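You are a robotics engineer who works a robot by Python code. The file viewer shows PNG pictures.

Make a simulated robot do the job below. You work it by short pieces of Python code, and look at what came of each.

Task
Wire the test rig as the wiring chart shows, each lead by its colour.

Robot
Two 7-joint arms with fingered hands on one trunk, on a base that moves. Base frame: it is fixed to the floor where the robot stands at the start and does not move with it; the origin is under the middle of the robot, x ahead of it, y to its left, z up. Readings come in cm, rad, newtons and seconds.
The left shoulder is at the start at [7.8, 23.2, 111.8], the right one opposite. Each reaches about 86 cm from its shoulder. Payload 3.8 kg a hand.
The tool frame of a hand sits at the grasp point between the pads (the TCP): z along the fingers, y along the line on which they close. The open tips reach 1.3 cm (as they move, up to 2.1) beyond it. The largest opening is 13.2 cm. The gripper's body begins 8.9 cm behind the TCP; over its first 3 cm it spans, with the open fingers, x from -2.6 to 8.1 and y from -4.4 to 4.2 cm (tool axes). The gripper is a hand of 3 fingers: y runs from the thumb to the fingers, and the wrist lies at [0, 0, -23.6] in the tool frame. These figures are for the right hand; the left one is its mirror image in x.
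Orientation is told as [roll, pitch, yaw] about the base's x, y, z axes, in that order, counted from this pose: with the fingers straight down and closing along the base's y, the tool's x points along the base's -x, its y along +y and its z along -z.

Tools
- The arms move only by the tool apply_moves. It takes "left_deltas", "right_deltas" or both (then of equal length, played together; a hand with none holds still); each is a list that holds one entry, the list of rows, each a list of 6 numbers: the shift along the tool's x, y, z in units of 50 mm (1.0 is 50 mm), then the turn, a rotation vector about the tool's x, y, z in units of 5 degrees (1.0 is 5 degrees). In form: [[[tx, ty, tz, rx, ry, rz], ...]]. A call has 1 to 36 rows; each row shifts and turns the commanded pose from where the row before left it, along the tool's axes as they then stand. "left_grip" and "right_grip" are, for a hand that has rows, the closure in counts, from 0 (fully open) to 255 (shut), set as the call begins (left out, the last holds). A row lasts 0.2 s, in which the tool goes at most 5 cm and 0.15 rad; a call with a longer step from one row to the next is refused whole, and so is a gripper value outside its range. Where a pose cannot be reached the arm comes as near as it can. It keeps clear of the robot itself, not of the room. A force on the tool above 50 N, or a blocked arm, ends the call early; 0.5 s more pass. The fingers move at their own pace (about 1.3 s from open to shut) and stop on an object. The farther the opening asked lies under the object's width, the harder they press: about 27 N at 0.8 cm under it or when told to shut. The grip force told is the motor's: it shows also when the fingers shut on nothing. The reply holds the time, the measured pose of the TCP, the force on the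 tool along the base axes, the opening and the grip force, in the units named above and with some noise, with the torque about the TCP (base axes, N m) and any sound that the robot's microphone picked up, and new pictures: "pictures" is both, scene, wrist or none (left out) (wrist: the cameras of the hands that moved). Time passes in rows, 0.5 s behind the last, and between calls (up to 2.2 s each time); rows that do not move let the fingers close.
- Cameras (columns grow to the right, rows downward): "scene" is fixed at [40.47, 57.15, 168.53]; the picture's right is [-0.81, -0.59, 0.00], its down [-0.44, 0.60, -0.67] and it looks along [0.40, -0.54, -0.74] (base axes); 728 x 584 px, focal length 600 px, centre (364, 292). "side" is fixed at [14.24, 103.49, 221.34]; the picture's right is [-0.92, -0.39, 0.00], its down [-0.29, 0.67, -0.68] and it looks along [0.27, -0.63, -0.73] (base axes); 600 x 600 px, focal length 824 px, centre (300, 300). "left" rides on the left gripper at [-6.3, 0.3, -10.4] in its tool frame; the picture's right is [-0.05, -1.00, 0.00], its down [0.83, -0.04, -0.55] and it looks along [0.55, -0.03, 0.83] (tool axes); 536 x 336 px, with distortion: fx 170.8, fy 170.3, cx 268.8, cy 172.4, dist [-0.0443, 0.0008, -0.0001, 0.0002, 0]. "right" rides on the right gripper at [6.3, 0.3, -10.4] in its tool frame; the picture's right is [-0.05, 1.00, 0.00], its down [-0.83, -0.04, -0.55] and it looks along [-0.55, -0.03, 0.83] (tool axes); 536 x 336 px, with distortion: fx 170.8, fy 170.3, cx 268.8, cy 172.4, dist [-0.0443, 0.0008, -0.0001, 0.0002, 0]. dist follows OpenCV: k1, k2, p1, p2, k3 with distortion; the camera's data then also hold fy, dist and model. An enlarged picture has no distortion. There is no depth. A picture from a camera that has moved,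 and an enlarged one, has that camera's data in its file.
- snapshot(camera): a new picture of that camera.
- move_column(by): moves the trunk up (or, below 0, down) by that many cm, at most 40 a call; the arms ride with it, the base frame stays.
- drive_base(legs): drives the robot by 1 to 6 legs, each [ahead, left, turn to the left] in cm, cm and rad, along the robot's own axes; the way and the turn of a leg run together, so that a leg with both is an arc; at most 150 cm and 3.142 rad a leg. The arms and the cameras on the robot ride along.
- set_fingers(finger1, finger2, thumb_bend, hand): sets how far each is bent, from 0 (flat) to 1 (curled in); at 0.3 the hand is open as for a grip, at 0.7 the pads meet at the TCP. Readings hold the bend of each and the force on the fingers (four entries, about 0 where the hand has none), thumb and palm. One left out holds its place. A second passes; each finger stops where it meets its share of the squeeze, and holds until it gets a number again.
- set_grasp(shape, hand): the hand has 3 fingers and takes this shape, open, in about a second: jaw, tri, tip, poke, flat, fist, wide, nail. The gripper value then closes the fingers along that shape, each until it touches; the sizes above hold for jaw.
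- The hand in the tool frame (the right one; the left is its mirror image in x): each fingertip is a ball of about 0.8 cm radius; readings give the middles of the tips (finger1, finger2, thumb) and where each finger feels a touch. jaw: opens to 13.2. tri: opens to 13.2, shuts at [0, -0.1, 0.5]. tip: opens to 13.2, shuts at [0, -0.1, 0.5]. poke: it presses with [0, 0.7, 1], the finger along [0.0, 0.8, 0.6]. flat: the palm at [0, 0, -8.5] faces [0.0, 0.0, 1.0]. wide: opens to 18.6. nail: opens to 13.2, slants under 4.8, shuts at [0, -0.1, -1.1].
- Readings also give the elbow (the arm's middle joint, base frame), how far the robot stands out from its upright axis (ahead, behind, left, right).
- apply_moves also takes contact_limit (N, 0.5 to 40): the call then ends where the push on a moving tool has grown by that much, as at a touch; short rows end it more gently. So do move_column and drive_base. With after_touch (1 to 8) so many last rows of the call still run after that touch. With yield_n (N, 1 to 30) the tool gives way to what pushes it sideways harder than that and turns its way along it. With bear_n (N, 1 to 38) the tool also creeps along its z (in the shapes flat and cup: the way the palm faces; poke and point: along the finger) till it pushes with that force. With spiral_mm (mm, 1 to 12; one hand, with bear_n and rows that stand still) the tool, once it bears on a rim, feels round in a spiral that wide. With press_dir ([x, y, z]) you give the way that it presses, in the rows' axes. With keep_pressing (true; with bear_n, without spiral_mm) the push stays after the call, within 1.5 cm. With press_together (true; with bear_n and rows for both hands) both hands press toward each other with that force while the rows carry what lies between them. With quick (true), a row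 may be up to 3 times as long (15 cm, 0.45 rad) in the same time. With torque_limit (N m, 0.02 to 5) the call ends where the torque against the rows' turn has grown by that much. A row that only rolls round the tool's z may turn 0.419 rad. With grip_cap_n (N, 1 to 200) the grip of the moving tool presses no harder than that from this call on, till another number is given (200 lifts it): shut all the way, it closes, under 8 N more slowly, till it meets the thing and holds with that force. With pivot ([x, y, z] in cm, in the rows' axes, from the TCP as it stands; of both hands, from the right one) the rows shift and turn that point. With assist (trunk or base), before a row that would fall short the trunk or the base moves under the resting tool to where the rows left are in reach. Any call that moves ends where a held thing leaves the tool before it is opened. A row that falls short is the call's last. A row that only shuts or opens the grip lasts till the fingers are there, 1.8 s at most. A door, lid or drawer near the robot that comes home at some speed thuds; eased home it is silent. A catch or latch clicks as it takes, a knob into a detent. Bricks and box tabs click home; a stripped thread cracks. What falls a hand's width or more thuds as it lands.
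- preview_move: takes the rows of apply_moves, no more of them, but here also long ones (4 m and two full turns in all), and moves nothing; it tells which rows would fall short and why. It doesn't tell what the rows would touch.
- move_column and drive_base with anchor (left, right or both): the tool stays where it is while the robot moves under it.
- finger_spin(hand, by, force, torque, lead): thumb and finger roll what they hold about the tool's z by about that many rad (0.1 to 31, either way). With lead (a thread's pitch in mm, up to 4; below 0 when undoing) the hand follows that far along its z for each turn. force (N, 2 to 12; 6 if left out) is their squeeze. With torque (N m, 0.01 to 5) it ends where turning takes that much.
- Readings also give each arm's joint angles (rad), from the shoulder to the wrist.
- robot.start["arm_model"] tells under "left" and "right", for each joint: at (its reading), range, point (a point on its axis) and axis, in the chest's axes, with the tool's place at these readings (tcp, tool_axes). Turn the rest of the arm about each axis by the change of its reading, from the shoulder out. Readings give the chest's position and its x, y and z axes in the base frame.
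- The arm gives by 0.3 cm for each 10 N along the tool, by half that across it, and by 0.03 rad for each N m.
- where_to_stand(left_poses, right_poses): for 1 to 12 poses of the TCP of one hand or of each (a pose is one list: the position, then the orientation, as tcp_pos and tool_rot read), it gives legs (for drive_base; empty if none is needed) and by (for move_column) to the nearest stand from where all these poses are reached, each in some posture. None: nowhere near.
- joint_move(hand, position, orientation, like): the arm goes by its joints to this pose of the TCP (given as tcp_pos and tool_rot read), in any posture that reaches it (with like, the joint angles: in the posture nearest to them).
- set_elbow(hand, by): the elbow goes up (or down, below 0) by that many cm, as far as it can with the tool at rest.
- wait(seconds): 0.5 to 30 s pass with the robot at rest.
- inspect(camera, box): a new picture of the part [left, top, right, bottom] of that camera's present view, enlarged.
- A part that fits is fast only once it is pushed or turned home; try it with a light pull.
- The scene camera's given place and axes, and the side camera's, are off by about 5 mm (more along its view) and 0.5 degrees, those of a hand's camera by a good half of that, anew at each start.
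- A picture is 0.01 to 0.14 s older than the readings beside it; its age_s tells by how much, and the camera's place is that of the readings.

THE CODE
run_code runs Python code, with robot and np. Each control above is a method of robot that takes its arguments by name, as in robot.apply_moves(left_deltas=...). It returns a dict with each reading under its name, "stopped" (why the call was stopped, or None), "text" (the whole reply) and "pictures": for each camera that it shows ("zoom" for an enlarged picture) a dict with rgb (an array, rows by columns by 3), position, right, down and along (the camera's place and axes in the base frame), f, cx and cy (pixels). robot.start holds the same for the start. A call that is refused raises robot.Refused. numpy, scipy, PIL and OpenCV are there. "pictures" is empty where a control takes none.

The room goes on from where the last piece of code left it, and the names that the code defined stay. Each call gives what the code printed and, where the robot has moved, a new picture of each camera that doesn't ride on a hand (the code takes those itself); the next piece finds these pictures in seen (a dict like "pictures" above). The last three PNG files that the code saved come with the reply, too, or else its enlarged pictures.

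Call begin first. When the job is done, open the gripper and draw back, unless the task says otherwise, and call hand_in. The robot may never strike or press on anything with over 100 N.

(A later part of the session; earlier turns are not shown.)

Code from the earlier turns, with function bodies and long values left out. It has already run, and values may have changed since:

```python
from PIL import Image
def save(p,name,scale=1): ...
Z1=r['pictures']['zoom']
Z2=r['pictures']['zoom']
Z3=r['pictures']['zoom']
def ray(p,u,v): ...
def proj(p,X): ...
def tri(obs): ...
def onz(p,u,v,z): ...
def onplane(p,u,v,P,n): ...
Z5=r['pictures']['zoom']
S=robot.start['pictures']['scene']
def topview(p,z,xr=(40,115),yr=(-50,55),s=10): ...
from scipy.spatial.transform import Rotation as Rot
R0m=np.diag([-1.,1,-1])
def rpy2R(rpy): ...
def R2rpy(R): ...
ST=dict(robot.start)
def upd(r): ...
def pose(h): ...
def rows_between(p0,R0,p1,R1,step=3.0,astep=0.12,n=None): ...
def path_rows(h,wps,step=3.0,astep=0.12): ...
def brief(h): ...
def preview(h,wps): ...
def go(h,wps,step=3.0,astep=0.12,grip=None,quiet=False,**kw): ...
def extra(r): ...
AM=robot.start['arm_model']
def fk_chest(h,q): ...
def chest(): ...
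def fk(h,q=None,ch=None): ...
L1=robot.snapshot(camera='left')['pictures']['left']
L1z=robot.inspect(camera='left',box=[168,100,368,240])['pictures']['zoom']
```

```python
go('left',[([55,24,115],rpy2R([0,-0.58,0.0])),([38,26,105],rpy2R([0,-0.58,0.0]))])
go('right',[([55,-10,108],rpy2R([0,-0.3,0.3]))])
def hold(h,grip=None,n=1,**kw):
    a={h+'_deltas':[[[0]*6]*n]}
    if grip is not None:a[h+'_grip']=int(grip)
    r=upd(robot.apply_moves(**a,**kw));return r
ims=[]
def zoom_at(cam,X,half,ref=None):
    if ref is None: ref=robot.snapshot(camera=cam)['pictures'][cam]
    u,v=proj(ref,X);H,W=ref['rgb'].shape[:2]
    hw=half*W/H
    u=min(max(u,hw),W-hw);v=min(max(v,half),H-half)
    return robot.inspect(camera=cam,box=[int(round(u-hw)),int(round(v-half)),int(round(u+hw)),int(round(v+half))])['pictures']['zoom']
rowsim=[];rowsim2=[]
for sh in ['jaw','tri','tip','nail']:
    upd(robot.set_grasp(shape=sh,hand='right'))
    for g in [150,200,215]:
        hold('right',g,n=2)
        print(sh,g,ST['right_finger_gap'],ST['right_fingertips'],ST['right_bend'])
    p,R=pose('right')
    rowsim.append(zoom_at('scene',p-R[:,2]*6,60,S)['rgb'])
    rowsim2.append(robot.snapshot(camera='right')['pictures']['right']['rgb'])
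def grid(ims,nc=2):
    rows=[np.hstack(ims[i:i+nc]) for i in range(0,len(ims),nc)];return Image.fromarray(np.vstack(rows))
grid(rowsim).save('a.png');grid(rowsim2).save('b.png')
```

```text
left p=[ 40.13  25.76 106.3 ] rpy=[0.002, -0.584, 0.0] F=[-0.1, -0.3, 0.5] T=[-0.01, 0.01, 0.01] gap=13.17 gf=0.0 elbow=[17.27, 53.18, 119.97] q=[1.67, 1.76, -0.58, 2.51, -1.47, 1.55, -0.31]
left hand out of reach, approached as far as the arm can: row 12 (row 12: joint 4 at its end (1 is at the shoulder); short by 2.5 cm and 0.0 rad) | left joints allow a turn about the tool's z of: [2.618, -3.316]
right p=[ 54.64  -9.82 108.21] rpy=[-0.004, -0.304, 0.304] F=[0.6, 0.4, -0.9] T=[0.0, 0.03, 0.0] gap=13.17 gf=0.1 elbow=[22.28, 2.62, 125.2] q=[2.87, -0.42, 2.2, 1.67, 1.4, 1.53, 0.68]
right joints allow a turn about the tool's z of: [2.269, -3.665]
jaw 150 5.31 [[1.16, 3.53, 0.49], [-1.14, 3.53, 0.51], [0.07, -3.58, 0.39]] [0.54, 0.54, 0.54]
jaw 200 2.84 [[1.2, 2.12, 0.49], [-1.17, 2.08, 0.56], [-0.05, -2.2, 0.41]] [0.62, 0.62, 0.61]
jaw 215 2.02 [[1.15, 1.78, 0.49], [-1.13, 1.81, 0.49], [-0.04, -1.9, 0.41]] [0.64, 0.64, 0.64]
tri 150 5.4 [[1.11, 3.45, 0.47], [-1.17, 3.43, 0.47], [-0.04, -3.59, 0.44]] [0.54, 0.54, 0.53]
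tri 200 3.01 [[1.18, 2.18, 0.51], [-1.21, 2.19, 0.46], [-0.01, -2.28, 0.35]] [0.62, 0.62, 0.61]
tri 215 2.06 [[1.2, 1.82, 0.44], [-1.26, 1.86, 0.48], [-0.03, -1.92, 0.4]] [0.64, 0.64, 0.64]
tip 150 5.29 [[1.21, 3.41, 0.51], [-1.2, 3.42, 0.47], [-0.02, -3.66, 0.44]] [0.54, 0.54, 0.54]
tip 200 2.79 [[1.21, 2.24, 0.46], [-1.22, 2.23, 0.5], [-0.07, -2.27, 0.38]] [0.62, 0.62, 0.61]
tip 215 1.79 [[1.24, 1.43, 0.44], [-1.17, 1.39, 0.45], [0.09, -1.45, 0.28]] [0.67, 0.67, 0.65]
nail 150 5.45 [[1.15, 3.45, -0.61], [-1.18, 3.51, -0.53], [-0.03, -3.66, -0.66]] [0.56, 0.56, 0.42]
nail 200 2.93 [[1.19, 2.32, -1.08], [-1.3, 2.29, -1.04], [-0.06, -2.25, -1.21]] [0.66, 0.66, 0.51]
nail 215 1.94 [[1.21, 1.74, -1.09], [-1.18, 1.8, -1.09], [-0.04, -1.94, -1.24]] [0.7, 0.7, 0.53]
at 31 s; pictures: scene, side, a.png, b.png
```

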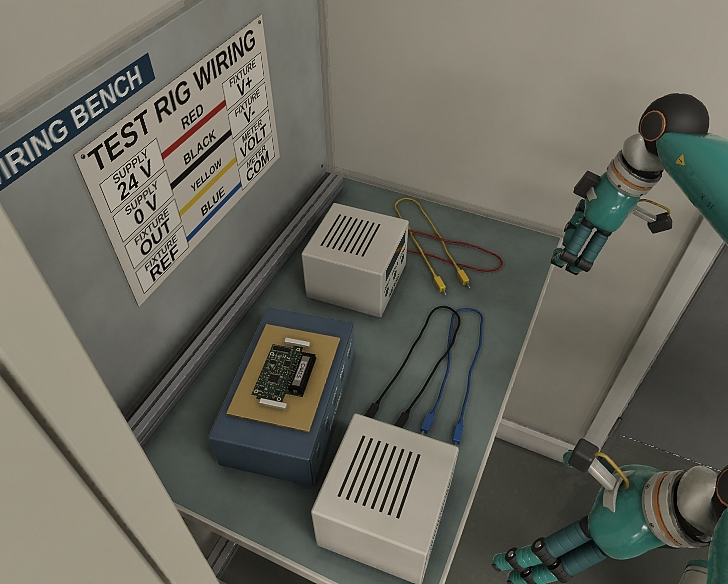

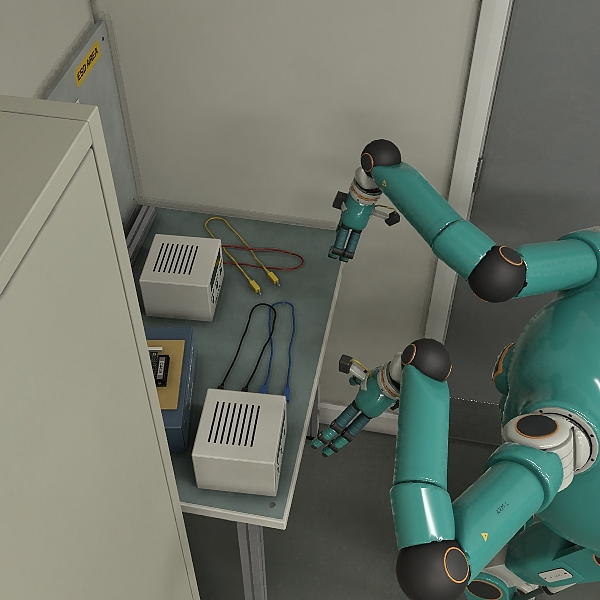

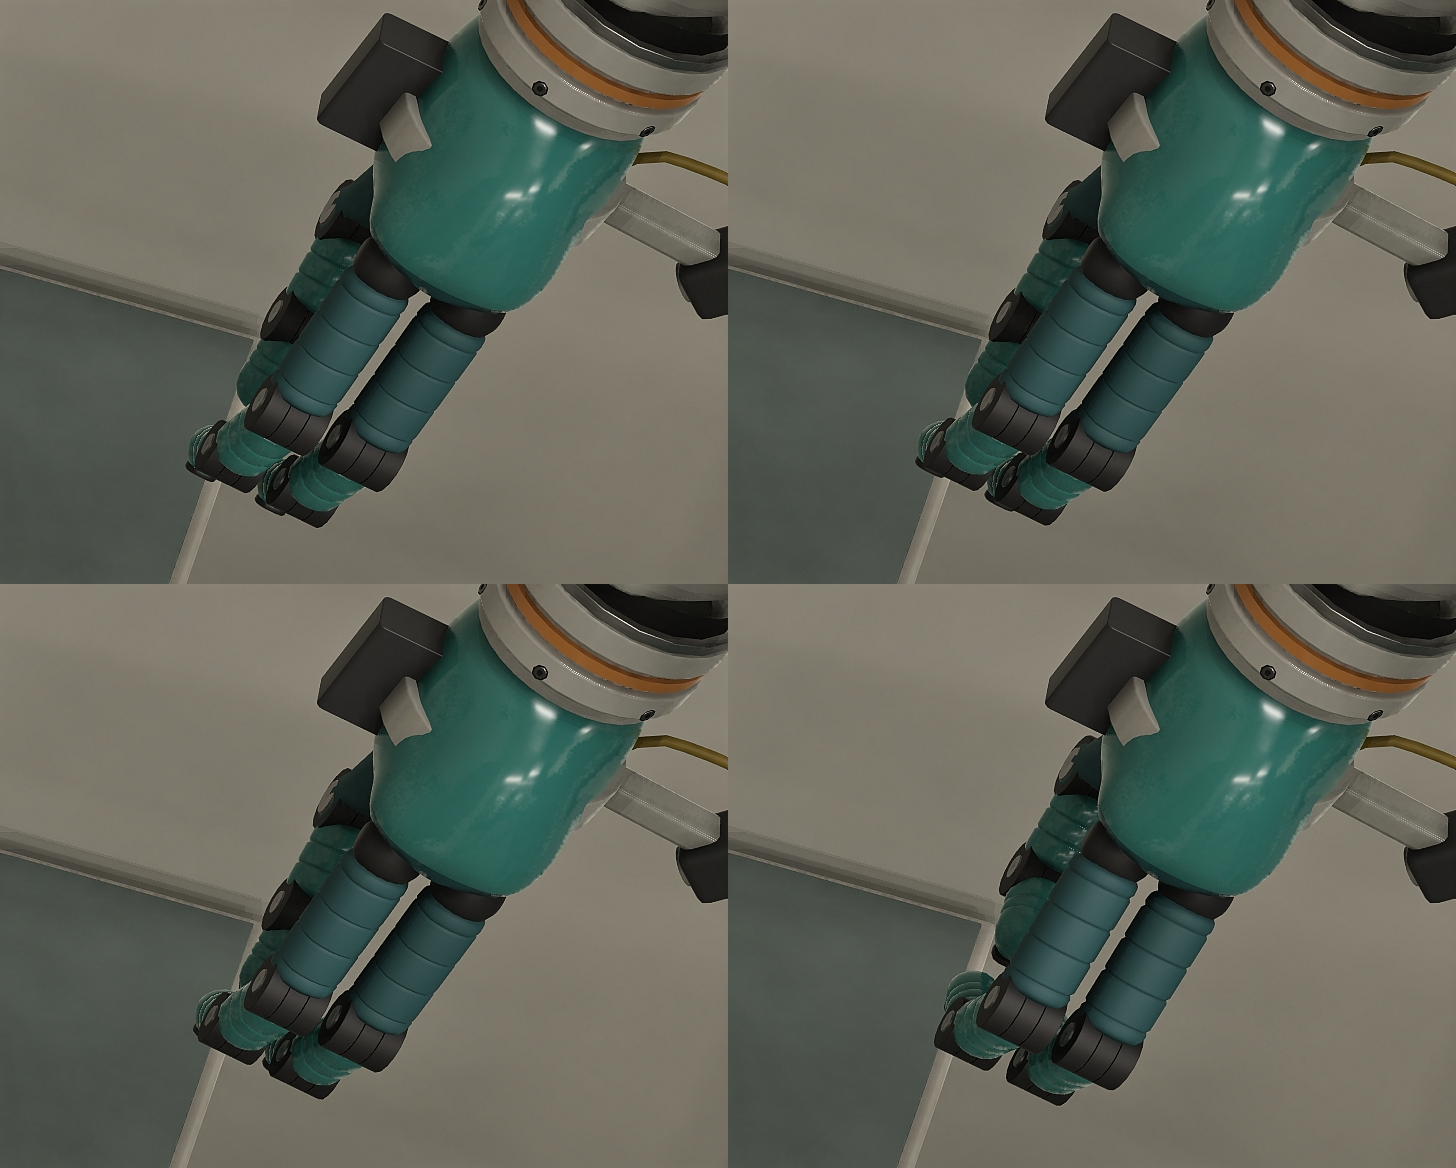

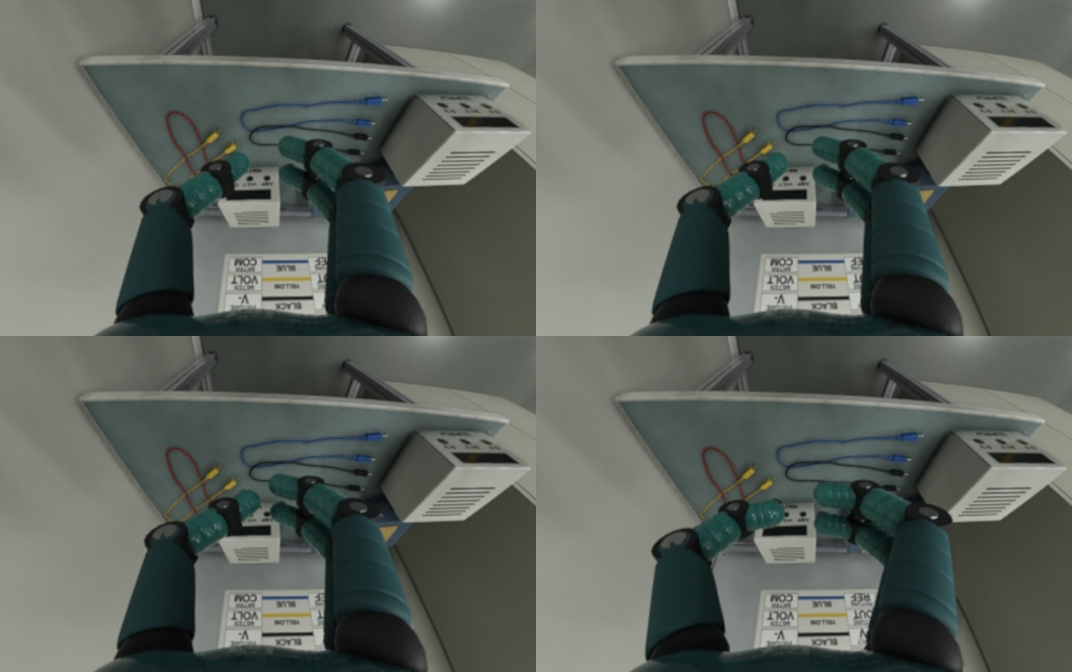

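```python
L2=robot.snapshot(camera='left')['pictures']['left'];save(L2,'a.png',2)
L0=dict(L2);L0.update({'position': np.array([ 47.31,  16.08, 128.83]), 'right': np.array([ 5.290e-02, -9.986e-01, -4.000e-04]), 'down': np.array([-0.8309, -0.0442,  0.5547]), 'along': np.array([-0.5539, -0.029 , -0.832 ])})
L0['rgb']=np.array(Image.open('l.png').resize((536,336),Image.LANCZOS))
Image.fromarray(topview(L0,0,xr=(-100,110),yr=(-80,160),s=4)).save('b.png')
R1=robot.snapshot(camera='right')['pictures']['right']
z=robot.inspect(camera='right',box=[400,85,510,140])['pictures']['zoom'];save(z,'c.png',2);Z7=z
print(ST['robot x, y, heading'],ST['chest position'],ST['stands out'],ST['trunk travel left (down, up)'])
```

```text
[0.06, -0.02, 0.002] [3.41, -0.09, 110.18] [56.7, 28.0, 59.3, 31.0] [-40.0, 8.2]
at 31 s; pictures: a.png, b.png, c.png
```

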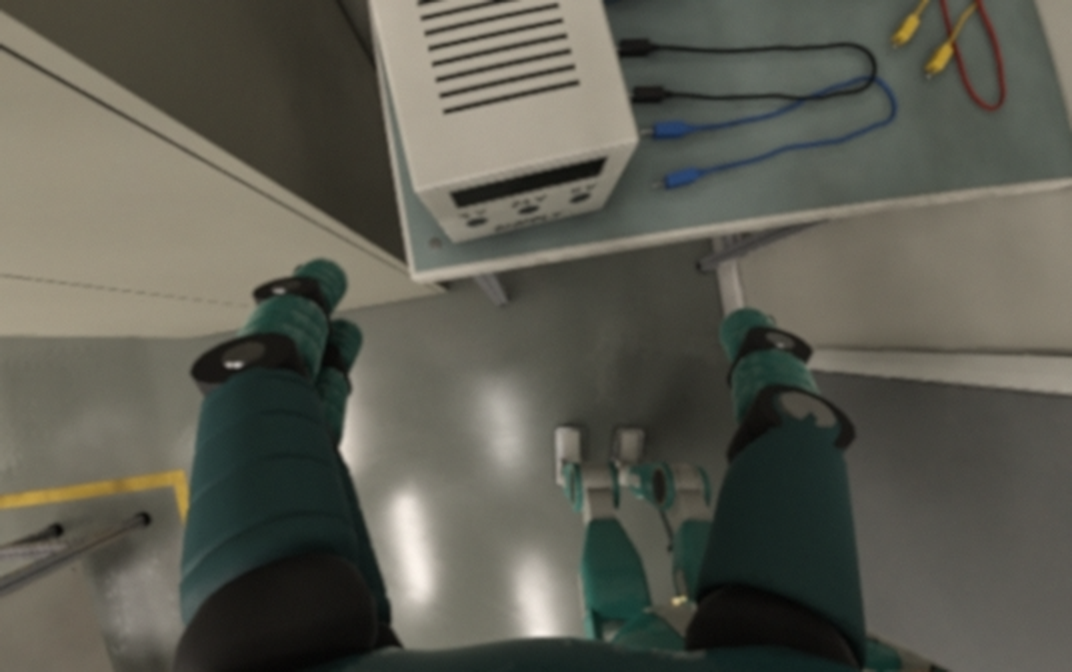

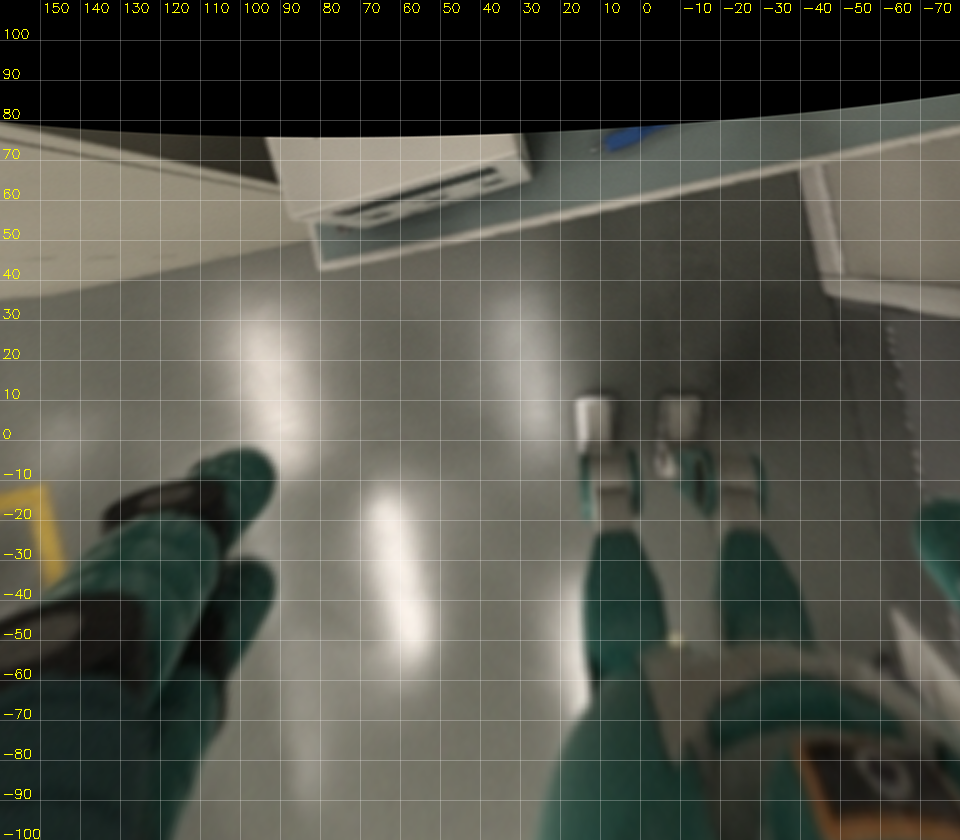

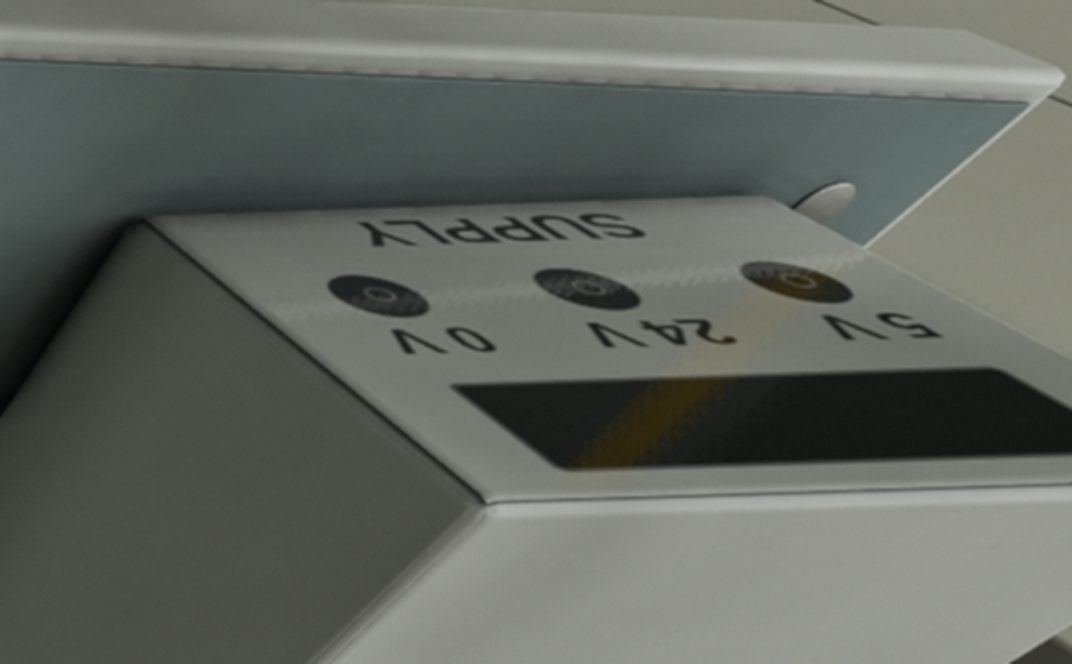

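```python
upd(robot.set_grasp(shape='jaw',hand='right'))
r=upd(robot.move_column(by=7));print(r['stopped'],extra(r))
print(ST['chest position'],ST['chest axes'],ST['stands out'],ST['trunk travel left (down, up)']);print(brief('left'));print(brief('right'))
print(preview('left',[([32,45,100],rpy2R([0,-0.9,0.2])),([28,45,70],rpy2R([0,-0.7,0.2])),([22,40,50],rpy2R([0,-0.3,0.2]))]))
```

```text
None 
[-0.4, -0.04, 117.25] [[0.9823, -0.0001, -0.1871], [0.0001, 1.0, -0.0001], [0.1871, 0.0001, 0.9823]] [58.6, 28.0, 59.0, 31.6] [-47.0, 1.2]
left p=[ 40.43  25.78 112.8 ] rpy=[0.002, -0.584, 0.001] F=[-0.4, 0.3, 0.1] T=[-0.01, 0.03, -0.01] gap=13.17 gf=0.0 elbow=[18.43, 52.17, 122.27] q=[1.27, 1.48, -0.43, 2.4, -1.64, 1.7, -0.36]
right p=[ 55.    -9.96 114.91] rpy=[0.001, -0.298, 0.298] F=[0.3, -0.5, 0.4] T=[-0.02, 0.03, -0.01] gap=13.19 gf=0.1 elbow=[22.21, 0.7, 130.55] q=[2.51, -0.41, 2.11, 1.5, 1.5, 1.58, 0.74]
left hand would fall short: row 2, 3, 4, 5, 6, 7, 8, 9, 10, 11, 12, 13 (row 2: joint 4 at its end (1 is at the shoulder); short by 0.9 cm and 0.017 rad; another posture of the arm reaches the last pose; with assist the robot looks for a place from which the rows are in reach)
left fingertips at the last pose, as now bent (base frame): [[21.5, 47.3, 50.1], [19.3, 46.9, 49.4], [23.3, 32.5, 49.9]]
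at 33 s; pictures: scene, side
```

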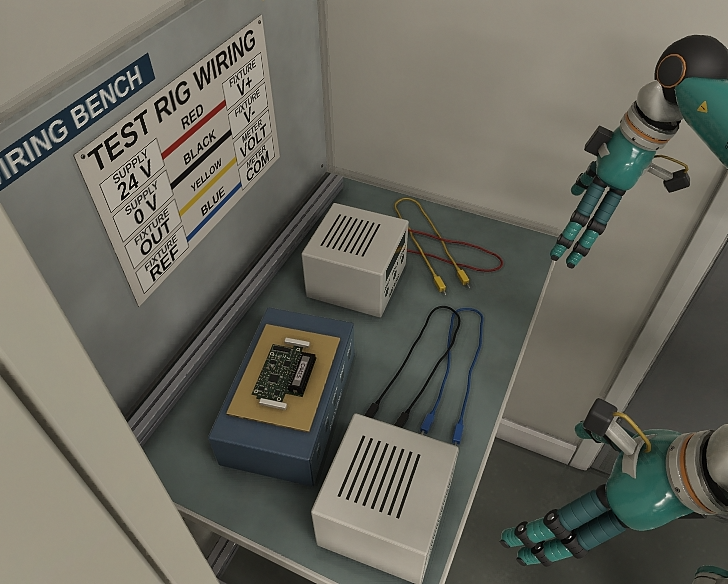

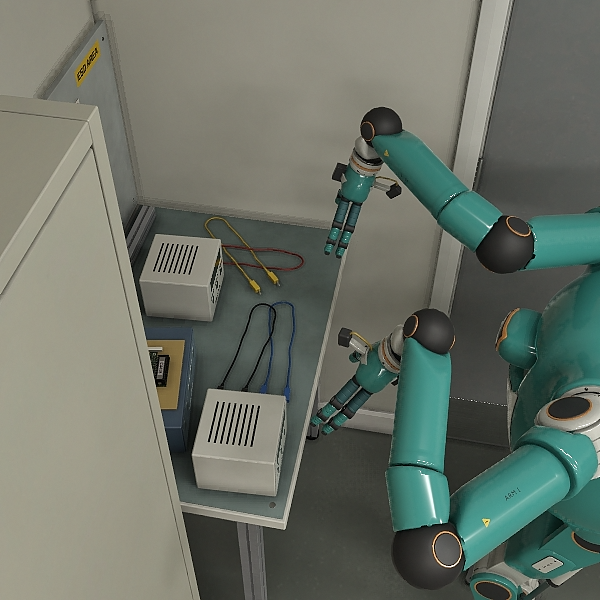

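```python
wp=[([38,40,112],rpy2R([0,-0.58,0.0])),([30,62,100],rpy2R([0,-0.5,0.2])),([20,60,70],rpy2R([0.2,-0.4,0.2])),([8,45,42],rpy2R([0.15,-0.2,0.2]))]
print(preview('left',wp))
from scipy.optimize import least_squares
def ik(h,p,R,q0,ch=None,w=0.02):
    rg=np.array(AM[h]['range']);q0=np.clip(np.array(q0,float),rg[:,0]+1e-3,rg[:,1]-1e-3)
    def f(q):
        pts,t,Rt=fk(h,q,ch)
        return np.r_[(t-p),20*Rot.from_matrix(Rt.T@R).as_rotvec(),w*(q-q0)]
    s=least_squares(f,q0,bounds=(rg[:,0],rg[:,1]))
    return s.x,np.linalg.norm(s.fun[:6]),fk(h,s.x,ch)[0]
def chest_at(x,y,th,base=None):
    c,C=chest();bx,by,bt=ST['robot x, y, heading']
    Rz=Rot.from_euler('z',th-bt).as_matrix()
    return Rz@(c-[bx,by,0])+[x,y,0],Rz@C
for name,p,rp in [('now',[55,-10,115],[0,-.3,.3])]:
    print(ik('right',np.array(p),rpy2R(rp),[1.8,1.1,1.1,1.6,1.0,1.6,0.3]))
```

```text
every row is in reach
left fingertips at the last pose, as now bent (base frame): [[7.3, 52.3, 43.1], [4.9, 51.8, 42.6], [9.4, 37.7, 40.8]]
(array([ 2.52, -0.4 ,  2.13,  1.5 ,  1.49,  1.57,  0.74]), np.float64(8.451785829603126e-05), array([[  1.56, -17.43, 116.88],
       [  3.39, -23.24, 120.13],
       [  8.34, -15.5 , 123.16],
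       [ 22.23,   0.85, 130.75],
       [ 31.49,  -1.59, 133.53],
       [ 48.32, -12.07, 137.58],
       [ 49.88, -11.59, 132.32]]))
at 33 s; pictures: scene, side
```

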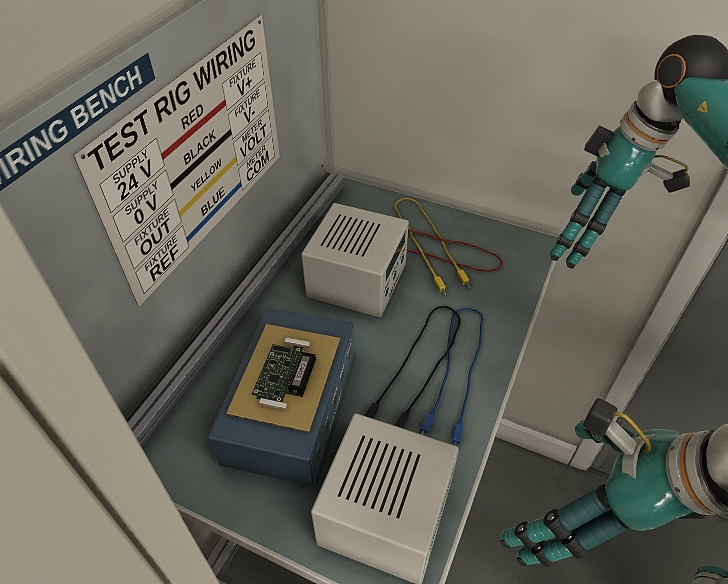

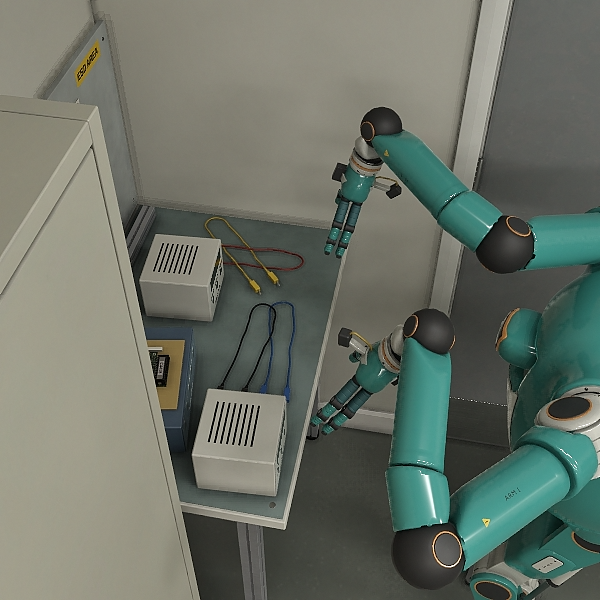

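```python
go('left',wp)
def postures(h,p,R,ch=None,N=30,seed=0):
    rng=np.random.default_rng(seed);rg=np.array(AM[h]['range']);out=[]
    for i in range(N):
        q,e,pts=ik(h,np.array(p,float),R,rng.uniform(rg[:,0],rg[:,1]),ch,w=0.1)
        if e<0.05: out.append((q,pts[3],np.minimum(q-rg[:,0],rg[:,1]-q).min()))
    return sorted(out,key=lambda t:-t[2])
ch=chest_at(20,14,0.21)
for p,yaw in [([56,11,86],1.8),([73,15,90],0.4),([78,-10,90],0.3),([74,-14,86],2.5),([93,-16,86],0.2),([70,28,90],.4),([49,25,90],.3)]:
    print(p,yaw)
    for q,e,m in postures('right',p,rpy2R([0,0,yaw]),ch,N=16)[:3]: print('   ',q,e,round(m,2))
```

```text
left p=[ 8.74 45.84 44.23] rpy=[0.145, -0.217, 0.205] F=[-0.1, 0.6, 1.0] T=[0.0, -0.04, 0.01] gap=13.17 gf=0.0 elbow=[-11.72, 26.83, 87.6] q=[-0.31, 0.05, 0.45, 1.28, -2.86, 0.65, -2.0]
left hand out of reach, approached as far as the arm can: row 1 (row 1: joint 5 at its end (1 is at the shoulder); short by 2.4 cm and 0.017 rad) | left joints allow a turn about the tool's z of: [1.047, -5.236]
[56, 11, 86] 1.8
    [ 1.65  0.9  -1.65  2.14 -1.71  1.21  1.58] [ 59.74 -16.61 120.52] 0.37
    [ 1.08  0.76 -0.99  2.13  1.2  -1.77 -1.7 ] [ 56.1  -18.52 104.86] 0.24
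    [ 0.92  0.63 -0.79  2.13 -2.07  1.97  1.34] [ 53.39 -17.    99.44] 0.04
[73, 15, 90] 0.4
    [ 1.24  0.53 -0.75  1.42  1.09 -1.86 -0.83] [ 58.43 -10.13 106.53] 0.15
    [ 2.26  0.43 -2.57  1.42 -0.4   0.74  1.92] [ 56.03   0.9  133.83] 0.0
    [ 2.26 -0.4   2.57  1.42 -1.82 -1.18 -2.21] [ 45.38  18.91 124.41] 0.0
[78, -10, 90] 0.3
    [ 1.95 -0.04  2.19  1.47 -1.68 -1.3  -2.68] [ 55.92   8.69 121.19] 0.33
    [ 1.56 -0.16  1.57  1.48 -1.26 -1.73 -2.63] [ 54.66   8.33 109.96] 0.24
    [ 0.96  0.97 -0.49  1.46  1.17 -1.82 -1.2 ] [ 53.48 -25.92 107.35] 0.18
[74, -14, 86] 2.5
    [ 1.37  1.37 -1.46  1.63 -1.5   1.2  -0.17] [ 51.73 -30.96 120.15] 0.8
    [ 0.76  1.08 -0.45  1.61 -1.94  1.72 -0.25] [ 49.24 -30.42 106.2 ] 0.28
    [ 1.65 -0.15  1.86  1.63  1.79  1.52 -1.9 ] [ 54.86   8.88 111.8 ] 0.25
[93, -16, 86] 0.2
[70, 28, 90] 0.4
    [ 2.02  0.32 -2.    1.13 -0.96  1.08  2.36] [ 57.72   3.75 126.14] 0.57
    [ 1.42  0.23 -0.86  1.12  1.07 -1.78 -0.74] [ 57.74   1.14 108.91] 0.23
    [ 2.27  0.1  -2.57  1.12 -0.18  0.88  1.98] [ 52.55  10.45 130.43] 0.0
[49, 25, 90] 0.3
    [ 1.47  0.39 -1.22  1.95  1.36 -1.68  0.15] [ 59.4   -2.93 111.11] 0.33
    [ 1.25  0.27 -1.    1.95  1.17 -1.95  0.06] [ 56.41  -2.18 103.6 ] 0.05
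    [ 1.67  0.45 -1.41  1.96 -1.66  1.45 -2.95] [ 60.24  -2.44 117.55] 0.05
at 42 s; pictures: scene, side
```

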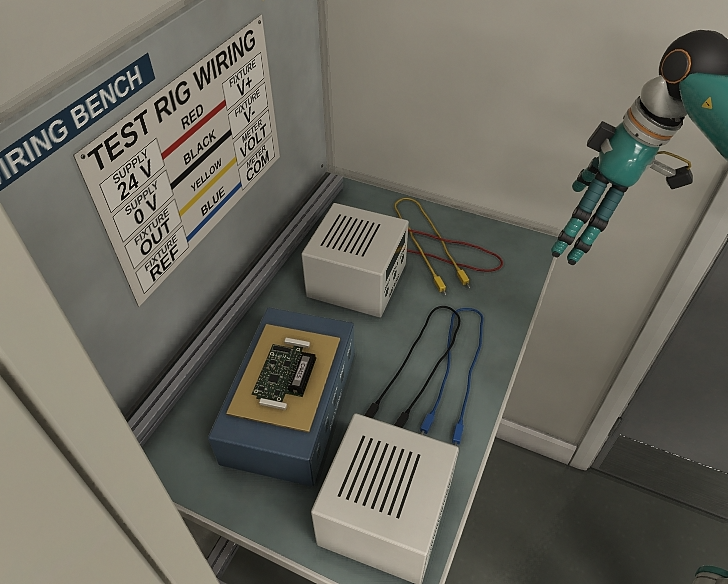

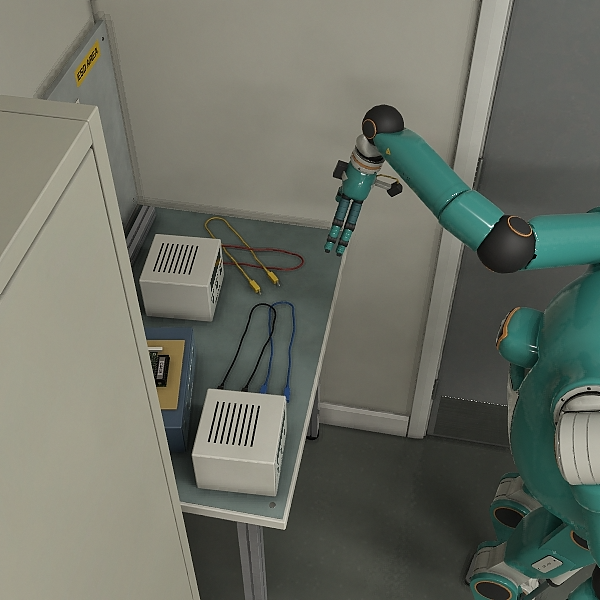

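```python
def drive_to(x,y,th,**kw):
    bx,by,bt=ST['robot x, y, heading']
    d=Rot.from_euler('z',-bt).as_matrix()[:2,:2]@np.array([x-bx,y-by])
    legs=[]
    if np.linalg.norm(d)>0.3: legs.append([float(d[0]),float(d[1]),0.])
    if abs(th-bt)>0.02: legs.append([0.,0.,float(th-bt)])
    if not legs: return
    r=upd(robot.drive_base(legs=legs,**kw));print('drive',r['stopped'],ST['robot x, y, heading'],extra(r));return r
drive_to(-5,12,0.1)
print(brief('right'));print(brief('left'))
tp=np.array([52,-2,120.]);tr=[0,-0.6,0.3]
q,e,pts=ik('right',tp,rpy2R(tr),[1.6,0.9,-1.3,1.6,-1.7,1.2,2.0],w=0.1);print(q,e,pts)
q0=np.array(ST['right_joint angles'])
for s in np.linspace(0,1,9):
    pts,t,R=fk('right',q0+(q-q0)*s);print(pts[3],pts[5],t)
```

```text
drive None [-4.86, 12.29, 0.097] 
right p=[ 50.54   7.39 115.25] rpy=[-0.001, -0.302, 0.396] F=[0.5, -0.5, -0.1] T=[0.0, -0.01, 0.02] gap=13.19 gf=0.1 elbow=[17.02, 15.02, 130.93] q=[2.49, -0.41, 2.1, 1.49, 1.51, 1.59, 0.74]
left p=[-0.71 58.57 44.32] rpy=[0.146, -0.217, 0.3] F=[-0.1, 0.0, 0.4] T=[0.0, -0.01, 0.02] gap=13.17 gf=0.0 elbow=[-19.1, 37.87, 87.47] q=[-0.31, 0.05, 0.45, 1.28, -2.86, 0.65, -2.0]
[ 1.87  1.25 -1.11  1.78 -1.61  1.43  2.36] 0.00036746367592366107 [[ -2.07  -5.06 117.04]
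 [  0.86 -10.93 119.2 ]
 [  7.46 -17.37 122.14]
 [ 24.53 -30.2  130.03]
 [ 30.81 -23.44 133.8 ]
 [ 39.25  -5.95 139.5 ]
 [ 42.22  -5.03 134.96]]
[ 17.06  15.12 130.37] [ 44.12   4.69 137.69] [ 50.62   7.44 115.13]
[ 21.27  10.21 133.42] [ 40.51  -7.46 147.98] [ 46.83 -16.19 126.94]
[ 24.56   4.62 135.34] [ 32.75 -15.89 155.5 ] [ 30.44 -31.9  138.27]
[ 26.9   -1.25 136.21] [ 24.03 -18.48 160.5 ] [  9.74 -32.14 147.55]
[ 28.35  -7.16 136.17] [ 17.98 -15.4  162.98] [ -3.35 -17.56 153.02]
[ 28.95 -13.02 135.36] [ 17.21  -9.09 162.58] [ -0.94   2.45 152.8 ]
[ 28.65 -18.84 133.93] [ 22.21  -3.3  158.65] [ 15.55  15.51 145.99]
[ 27.26 -24.61 132.07] [ 30.88  -1.6  150.82] [ 36.8   13.81 133.9 ]
[ 24.53 -30.2  130.03] [ 39.25  -5.95 139.5 ] [ 52.  -2. 120.]
at 44 s; pictures: scene, side
```

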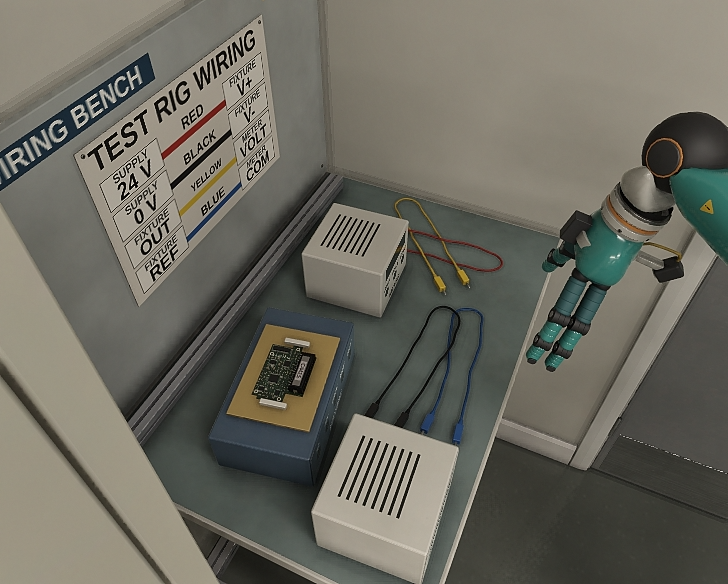

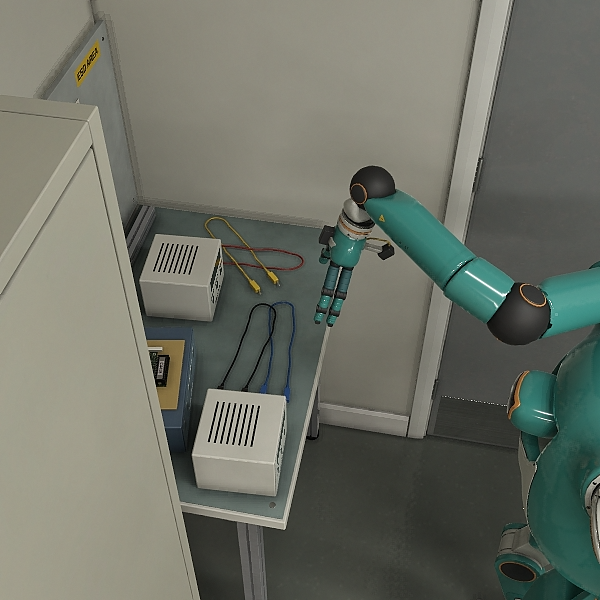

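```python
tp1=np.array([60,-2,122.]);tr1=[0,-1.0,0.2]
qs=[np.array(ST['right_joint angles'])]
for p_,r_,g in [(tp1,tr1,[1.8,-0.3,1.3,1.6,1.2,1.3,1.0]),(tp1,tr1,[1.0,0,0,1.7,0,1.5,1.5]),(tp1,tr1,[1.3,0.8,-0.8,1.7,-1.0,1.3,2.0]),(tp,tr,q)]:
    qq,e,pts=ik('right',p_,rpy2R(r_),g,w=0.1);print(qq,round(e,3),pts[3]);qs.append(qq)
for a,b in zip(qs[:-1],qs[1:]):
    pts,t,R=fk('right',(a+b)/2);print('mid',pts[3],pts[5],t)
```

```text
[ 2.34 -0.4   1.9   1.81  2.17  1.28  0.47] 0.003 [ 19.63  14.25 127.7 ]
[ 1.62 -0.29  0.9   1.81  2.59  1.75  0.94] 0.002 [ 26.44   7.7  112.18]
[ 1.55  1.13 -0.78  1.8  -2.16  1.34  2.46] 0.001 [ 27.1  -29.69 122.47]
[ 1.87  1.25 -1.11  1.78 -1.61  1.43  2.36] 0.0 [ 24.53 -30.2  130.03]
mid [ 18.4   14.7  129.08] [ 42.87  -0.98 136.13] [ 56.17   4.15 117.27]
mid [ 24.51  11.15 120.71] [ 40.44  -9.06 135.95] [ 60.91  -5.84 124.58]
mid [ 33.23 -10.91 117.38] [ 33.    -3.36 146.31] [ 10.06  -9.05 145.85]
mid [ 26.13 -29.84 126.47] [ 39.9   -5.54 137.15] [ 56.34  -1.45 120.67]
at 44 s; pictures: none, as the robot has not moved
```

```python
def jm(h,p,rpy,like):
    try:
        r=upd(robot.joint_move(hand=h,position=[float(x) for x in p],orientation=[float(x) for x in rpy],like=[float(x) for x in like]))
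        print('jm',r['stopped'],extra(r));print(brief(h));return True
    except robot.Refused as e:
        print('refused',e);return False
jm('right',tp,tr,q)
```

```text
refused it found no way there; nothing moved
at 44 s; pictures: scene, side
```

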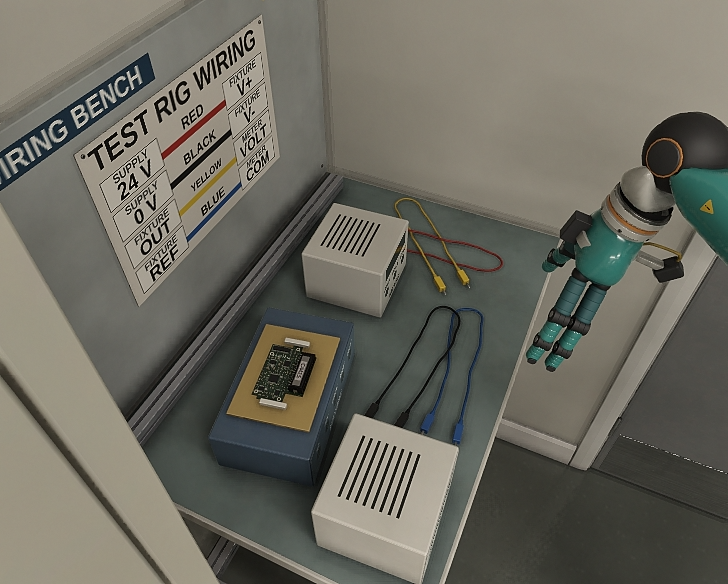

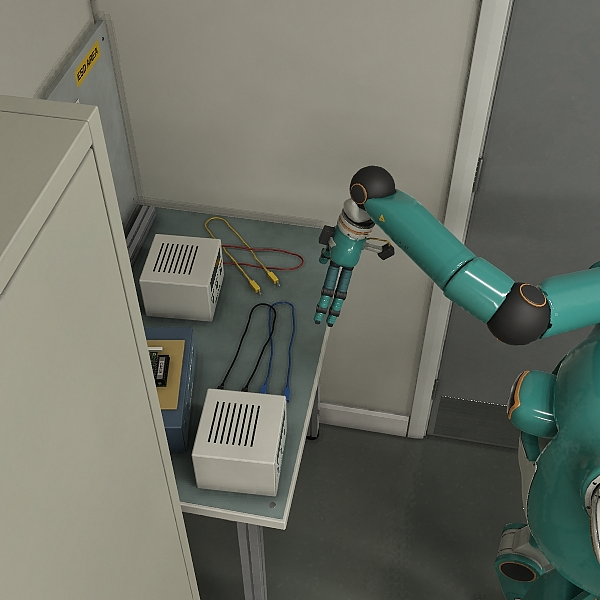

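```python
qs=[np.array(ST['right_joint angles']),np.array([1.75,-0.25,1.5,1.4,1.5,0.5,0.8]),np.array([0.9,0.1,0.6,1.3,1.0,0.3,1.0]),np.array([0.8,0.4,-0.3,1.3,-0.6,0.3,1.9]),np.array([1.3,0.8,-1.0,1.4,-1.5,0.5,2.3]),q]
for a,b in zip(qs[:-1],qs[1:]):
    pts,t,R=fk('right',(a+b)/2);print('mid',pts[3],pts[5],t)
    pts,t,R=fk('right',b);print('end',pts[3],pts[5],t,R2rpy(R),R[:,2])
```

```text
mid [ 23.82  11.52 123.66] [ 49.2   -2.56 130.87] [ 62.74 -11.69 113.78]
end [ 27.54   6.91 114.86] [ 51.95  -8.52 122.64] [ 68.05 -25.21 118.06] [-1.35 -0.51  0.66] [ 0.68 -0.71 -0.19]
mid [ 28.32  -1.4  104.36] [ 52.65 -14.97 115.24] [ 66.36 -33.59 120.11]
end [ 23.11 -10.11  94.59] [ 50.87 -17.38 103.02] [ 68.38 -29.38 113.41] [-2.16  0.66  0.58] [ 0.74 -0.51  0.44]
mid [ 23.01 -13.94  94.58] [ 51.32 -10.7  103.67] [ 69.17  -8.5  119.  ]
end [ 22.18 -17.81  94.51] [49.02 -5.12 98.13] [ 64.94  10.7  105.51] [ 1.97  0.63 -0.55] [0.67 0.67 0.31]
mid [ 27.49 -20.4  102.28] [ 50.27  -1.39 106.08] [ 60.2   20.06 106.18]
end [ 30.   -23.11 110.97] [ 50.57  -1.41 111.45] [ 60.83  17.42 101.51] [ 1.09 -0.45 -0.28] [ 0.43  0.8  -0.42]
mid [ 29.18 -26.54 121.58] [ 47.14  -3.3  127.19] [ 56.99  10.26 110.52]
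end [ 24.53 -30.2  130.03] [ 39.25  -5.95 139.5 ] [ 52.  -2. 120.] [ 0.  -0.6  0.3] [ 0.54  0.17 -0.83]
at 44 s; pictures: none, as the robot has not moved
```

```python
qs=[np.array(ST['right_joint angles']),np.array([1.9,-0.3,1.5,1.5,1.5,0.4,0.8]),np.array([1.2,0.1,0.5,1.4,1.0,0.25,1.0]),np.array([1.15,0.5,-0.25,1.4,-0.6,0.25,1.9]),np.array([1.6,1.0,-0.9,1.5,-1.5,0.5,2.3]),q]
ok=True
for a,b in zip(qs[:-1],qs[1:]):
    for s in (0.5,1):
        pts,t,R=fk('right',a+(b-a)*s);print(s,pts[3],pts[5],t)
        if t[2]<112 or t[1]<-27: ok=False
print(ok)
if ok:
    for b in qs[1:]:
        pts,t,R=fk('right',b)
        if not jm('right',t,R2rpy(R),b):break
```

```text
0.5 [ 22.44  12.54 125.28] [ 47.21  -1.76 134.02] [ 62.48 -11.22 118.66]
1 [ 26.05   9.41 118.77] [ 48.91  -6.37 129.87] [ 65.87 -22.83 129.73]
0.5 [ 29.61   1.77 111.12] [ 50.18 -10.95 128.71] [ 63.12 -27.99 138.76]
1 [ 28.7   -6.57 102.52] [ 51.76  -9.97 121.27] [ 65.86 -18.4  138.26]
0.5 [ 29.58 -11.84 103.46] [ 51.33  -6.28 123.22] [ 62.15  -2.61 143.91]
1 [ 29.51 -17.16 104.51] [ 51.17  -3.44 119.9 ] [ 62.18  12.03 133.97]
0.5 [ 31.16 -21.4  113.57] [ 49.46  -2.25 127.48] [ 57.9   19.07 133.15]
1 [ 29.51 -25.82 122.09] [ 47.89  -4.63 132.46] [ 61.11  14.64 128.94]
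0.5 [ 27.41 -27.98 126.47] [ 43.66  -5.03 136.65] [ 56.62   9.23 122.96]
1 [ 24.53 -30.2  130.03] [ 39.25  -5.95 139.5 ] [ 52.  -2. 120.]
False
at 44 s; pictures: none, as the robot has not moved
```

```python
hold('right',190)
drive_to(-5,20,0.12)
qs[0]=np.array(ST['right_joint angles'])
for b in qs[1:]:
    pts,t,R=fk('right',b);print('target',t)
    if not jm('right',t,R2rpy(R),b):break
```

```text
drive None [-4.99, 20.26, 0.115] 
target [ 66.49 -13.69 129.87]
jm None 
right p=[ 66.31 -13.72 129.93] rpy=[-1.56, -0.659, 0.815] F=[0.0, 0.1, 0.2] T=[-0.02, 0.0, 0.0] gap=3.47 gf=0.1 elbow=[23.18, 17.28, 131.71] q=[2.38, -0.15, 2.28, 1.49, -0.97, 0.17, 2.81]
target [ 66.4   -9.12 138.15]
refused it found no way there; nothing moved
at 52 s; pictures: scene, side
```

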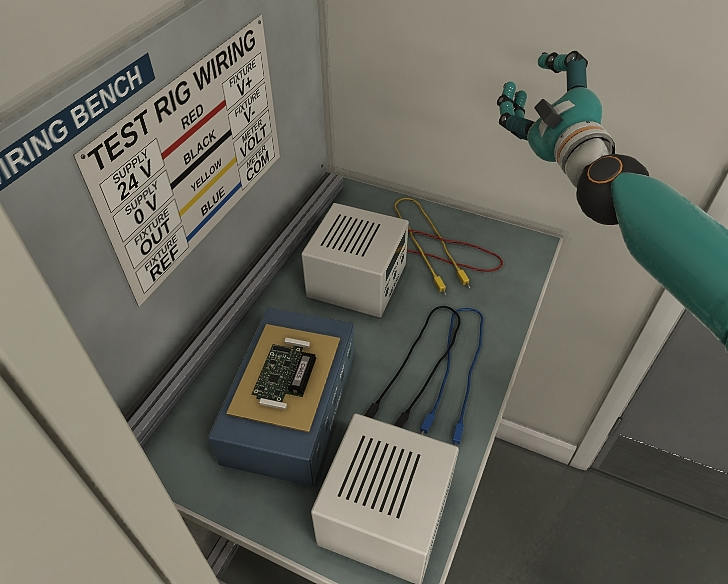

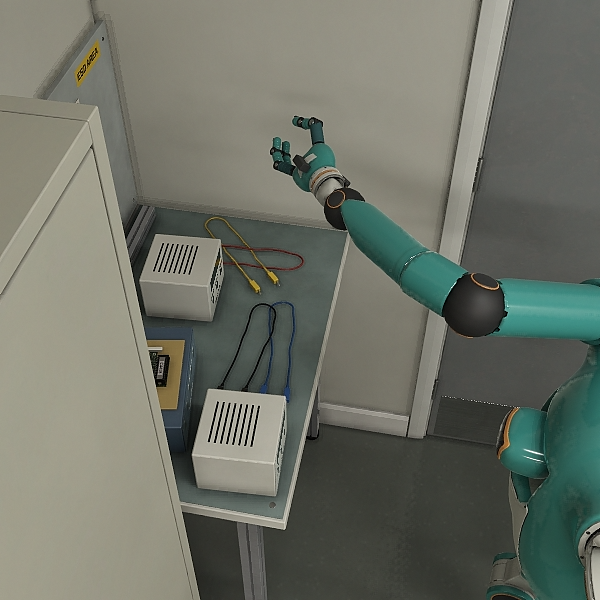

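```python
qs=[np.array(ST['right_joint angles']),np.array([1.95,0.2,2.0,0.6,-1.0,0.3,2.6]),np.array([1.65,0.2,0.5,0.6,-0.5,0.3,2.4]),np.array([1.7,0.6,-0.9,0.7,-1.0,0.4,2.4]),q]
for a,b in zip(qs[:-1],qs[1:]):
    for s in (0.5,1):
        pts,t,R=fk('right',a+(b-a)*s);print(s,pts[3],pts[5],t)
```

```text
0.5 [ 28.78  11.32 128.57] [ 56.73   0.76 129.83] [ 75.45 -13.23 133.38]
1 [ 32.36   4.42 124.04] [ 61.71  -0.76 126.46] [ 81.82 -11.33 132.99]
0.5 [ 32.86   3.52 121.22] [ 61.21  -0.53 129.84] [ 79.25  -6.87 143.74]
1 [ 32.82   3.82 117.47] [ 60.61   7.36 127.95] [ 77.67  10.93 143.91]
0.5 [ 33.45  -0.05 119.89] [ 59.15   8.82 132.33] [ 73.16  23.13 144.88]
1 [ 33.5   -4.63 121.1 ] [ 59.81   7.75 128.06] [ 75.72  25.23 127.79]
0.5 [ 30.98 -13.6  126.32] [ 51.19   5.33 137.6 ] [ 61.76  22.89 125.82]
1 [ 25.3  -21.78 130.04] [ 39.54   2.77 139.47] [ 52.15   6.98 119.93]
at 52 s; pictures: none, as the robot has not moved
```

```python
for b in qs[1:]:
    pts,t,R=fk('right',b);print('target',t)
    if not jm('right',t,R2rpy(R),b):break
```

```text
target [ 81.82 -11.33 132.99]
jm None 
right p=[ 81.78 -11.29 132.94] rpy=[-1.859, -0.233, 1.156] F=[-0.2, 0.5, -0.5] T=[0.01, 0.02, -0.01] gap=3.47 gf=0.0 elbow=[32.22, -5.26, 127.86] q=[2.01, 0.68, -2.3, 0.59, 0.41, -0.8, -0.83]
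target [ 77.56  10.89 144.17]
jm None 
right p=[ 77.67  10.98 144.14] rpy=[-2.65, 0.702, 0.899] F=[0.7, 0.6, -0.3] T=[0.01, 0.0, 0.03] gap=3.47 gf=0.0 elbow=[33.39, -4.09, 123.35] q=[1.78, 0.62, -1.17, 0.62, 1.91, 0.62, 1.57]
target [ 75.58  25.18 128.05]
jm None 
right p=[ 75.48  25.27 128.07] rpy=[1.564, 0.056, -0.741] F=[0.2, 1.0, 0.1] T=[0.01, 0.03, 0.03] gap=3.47 gf=0.1 elbow=[33.37, -5.03, 121.32] q=[1.71, 0.61, -0.95, 0.71, -0.95, 0.38, 2.39]
target [ 52.04   6.94 120.06]
jm None 
right p=[ 52.11   6.95 120.2 ] rpy=[0.002, -0.606, 0.318] F=[0.4, 0.0, -0.3] T=[0.0, -0.02, 0.02] gap=3.47 gf=0.0 elbow=[25.17, -21.82, 129.63] q=[1.86, 1.25, -1.08, 1.78, -1.62, 1.45, 2.37]
at 71 s; pictures: scene, side
```

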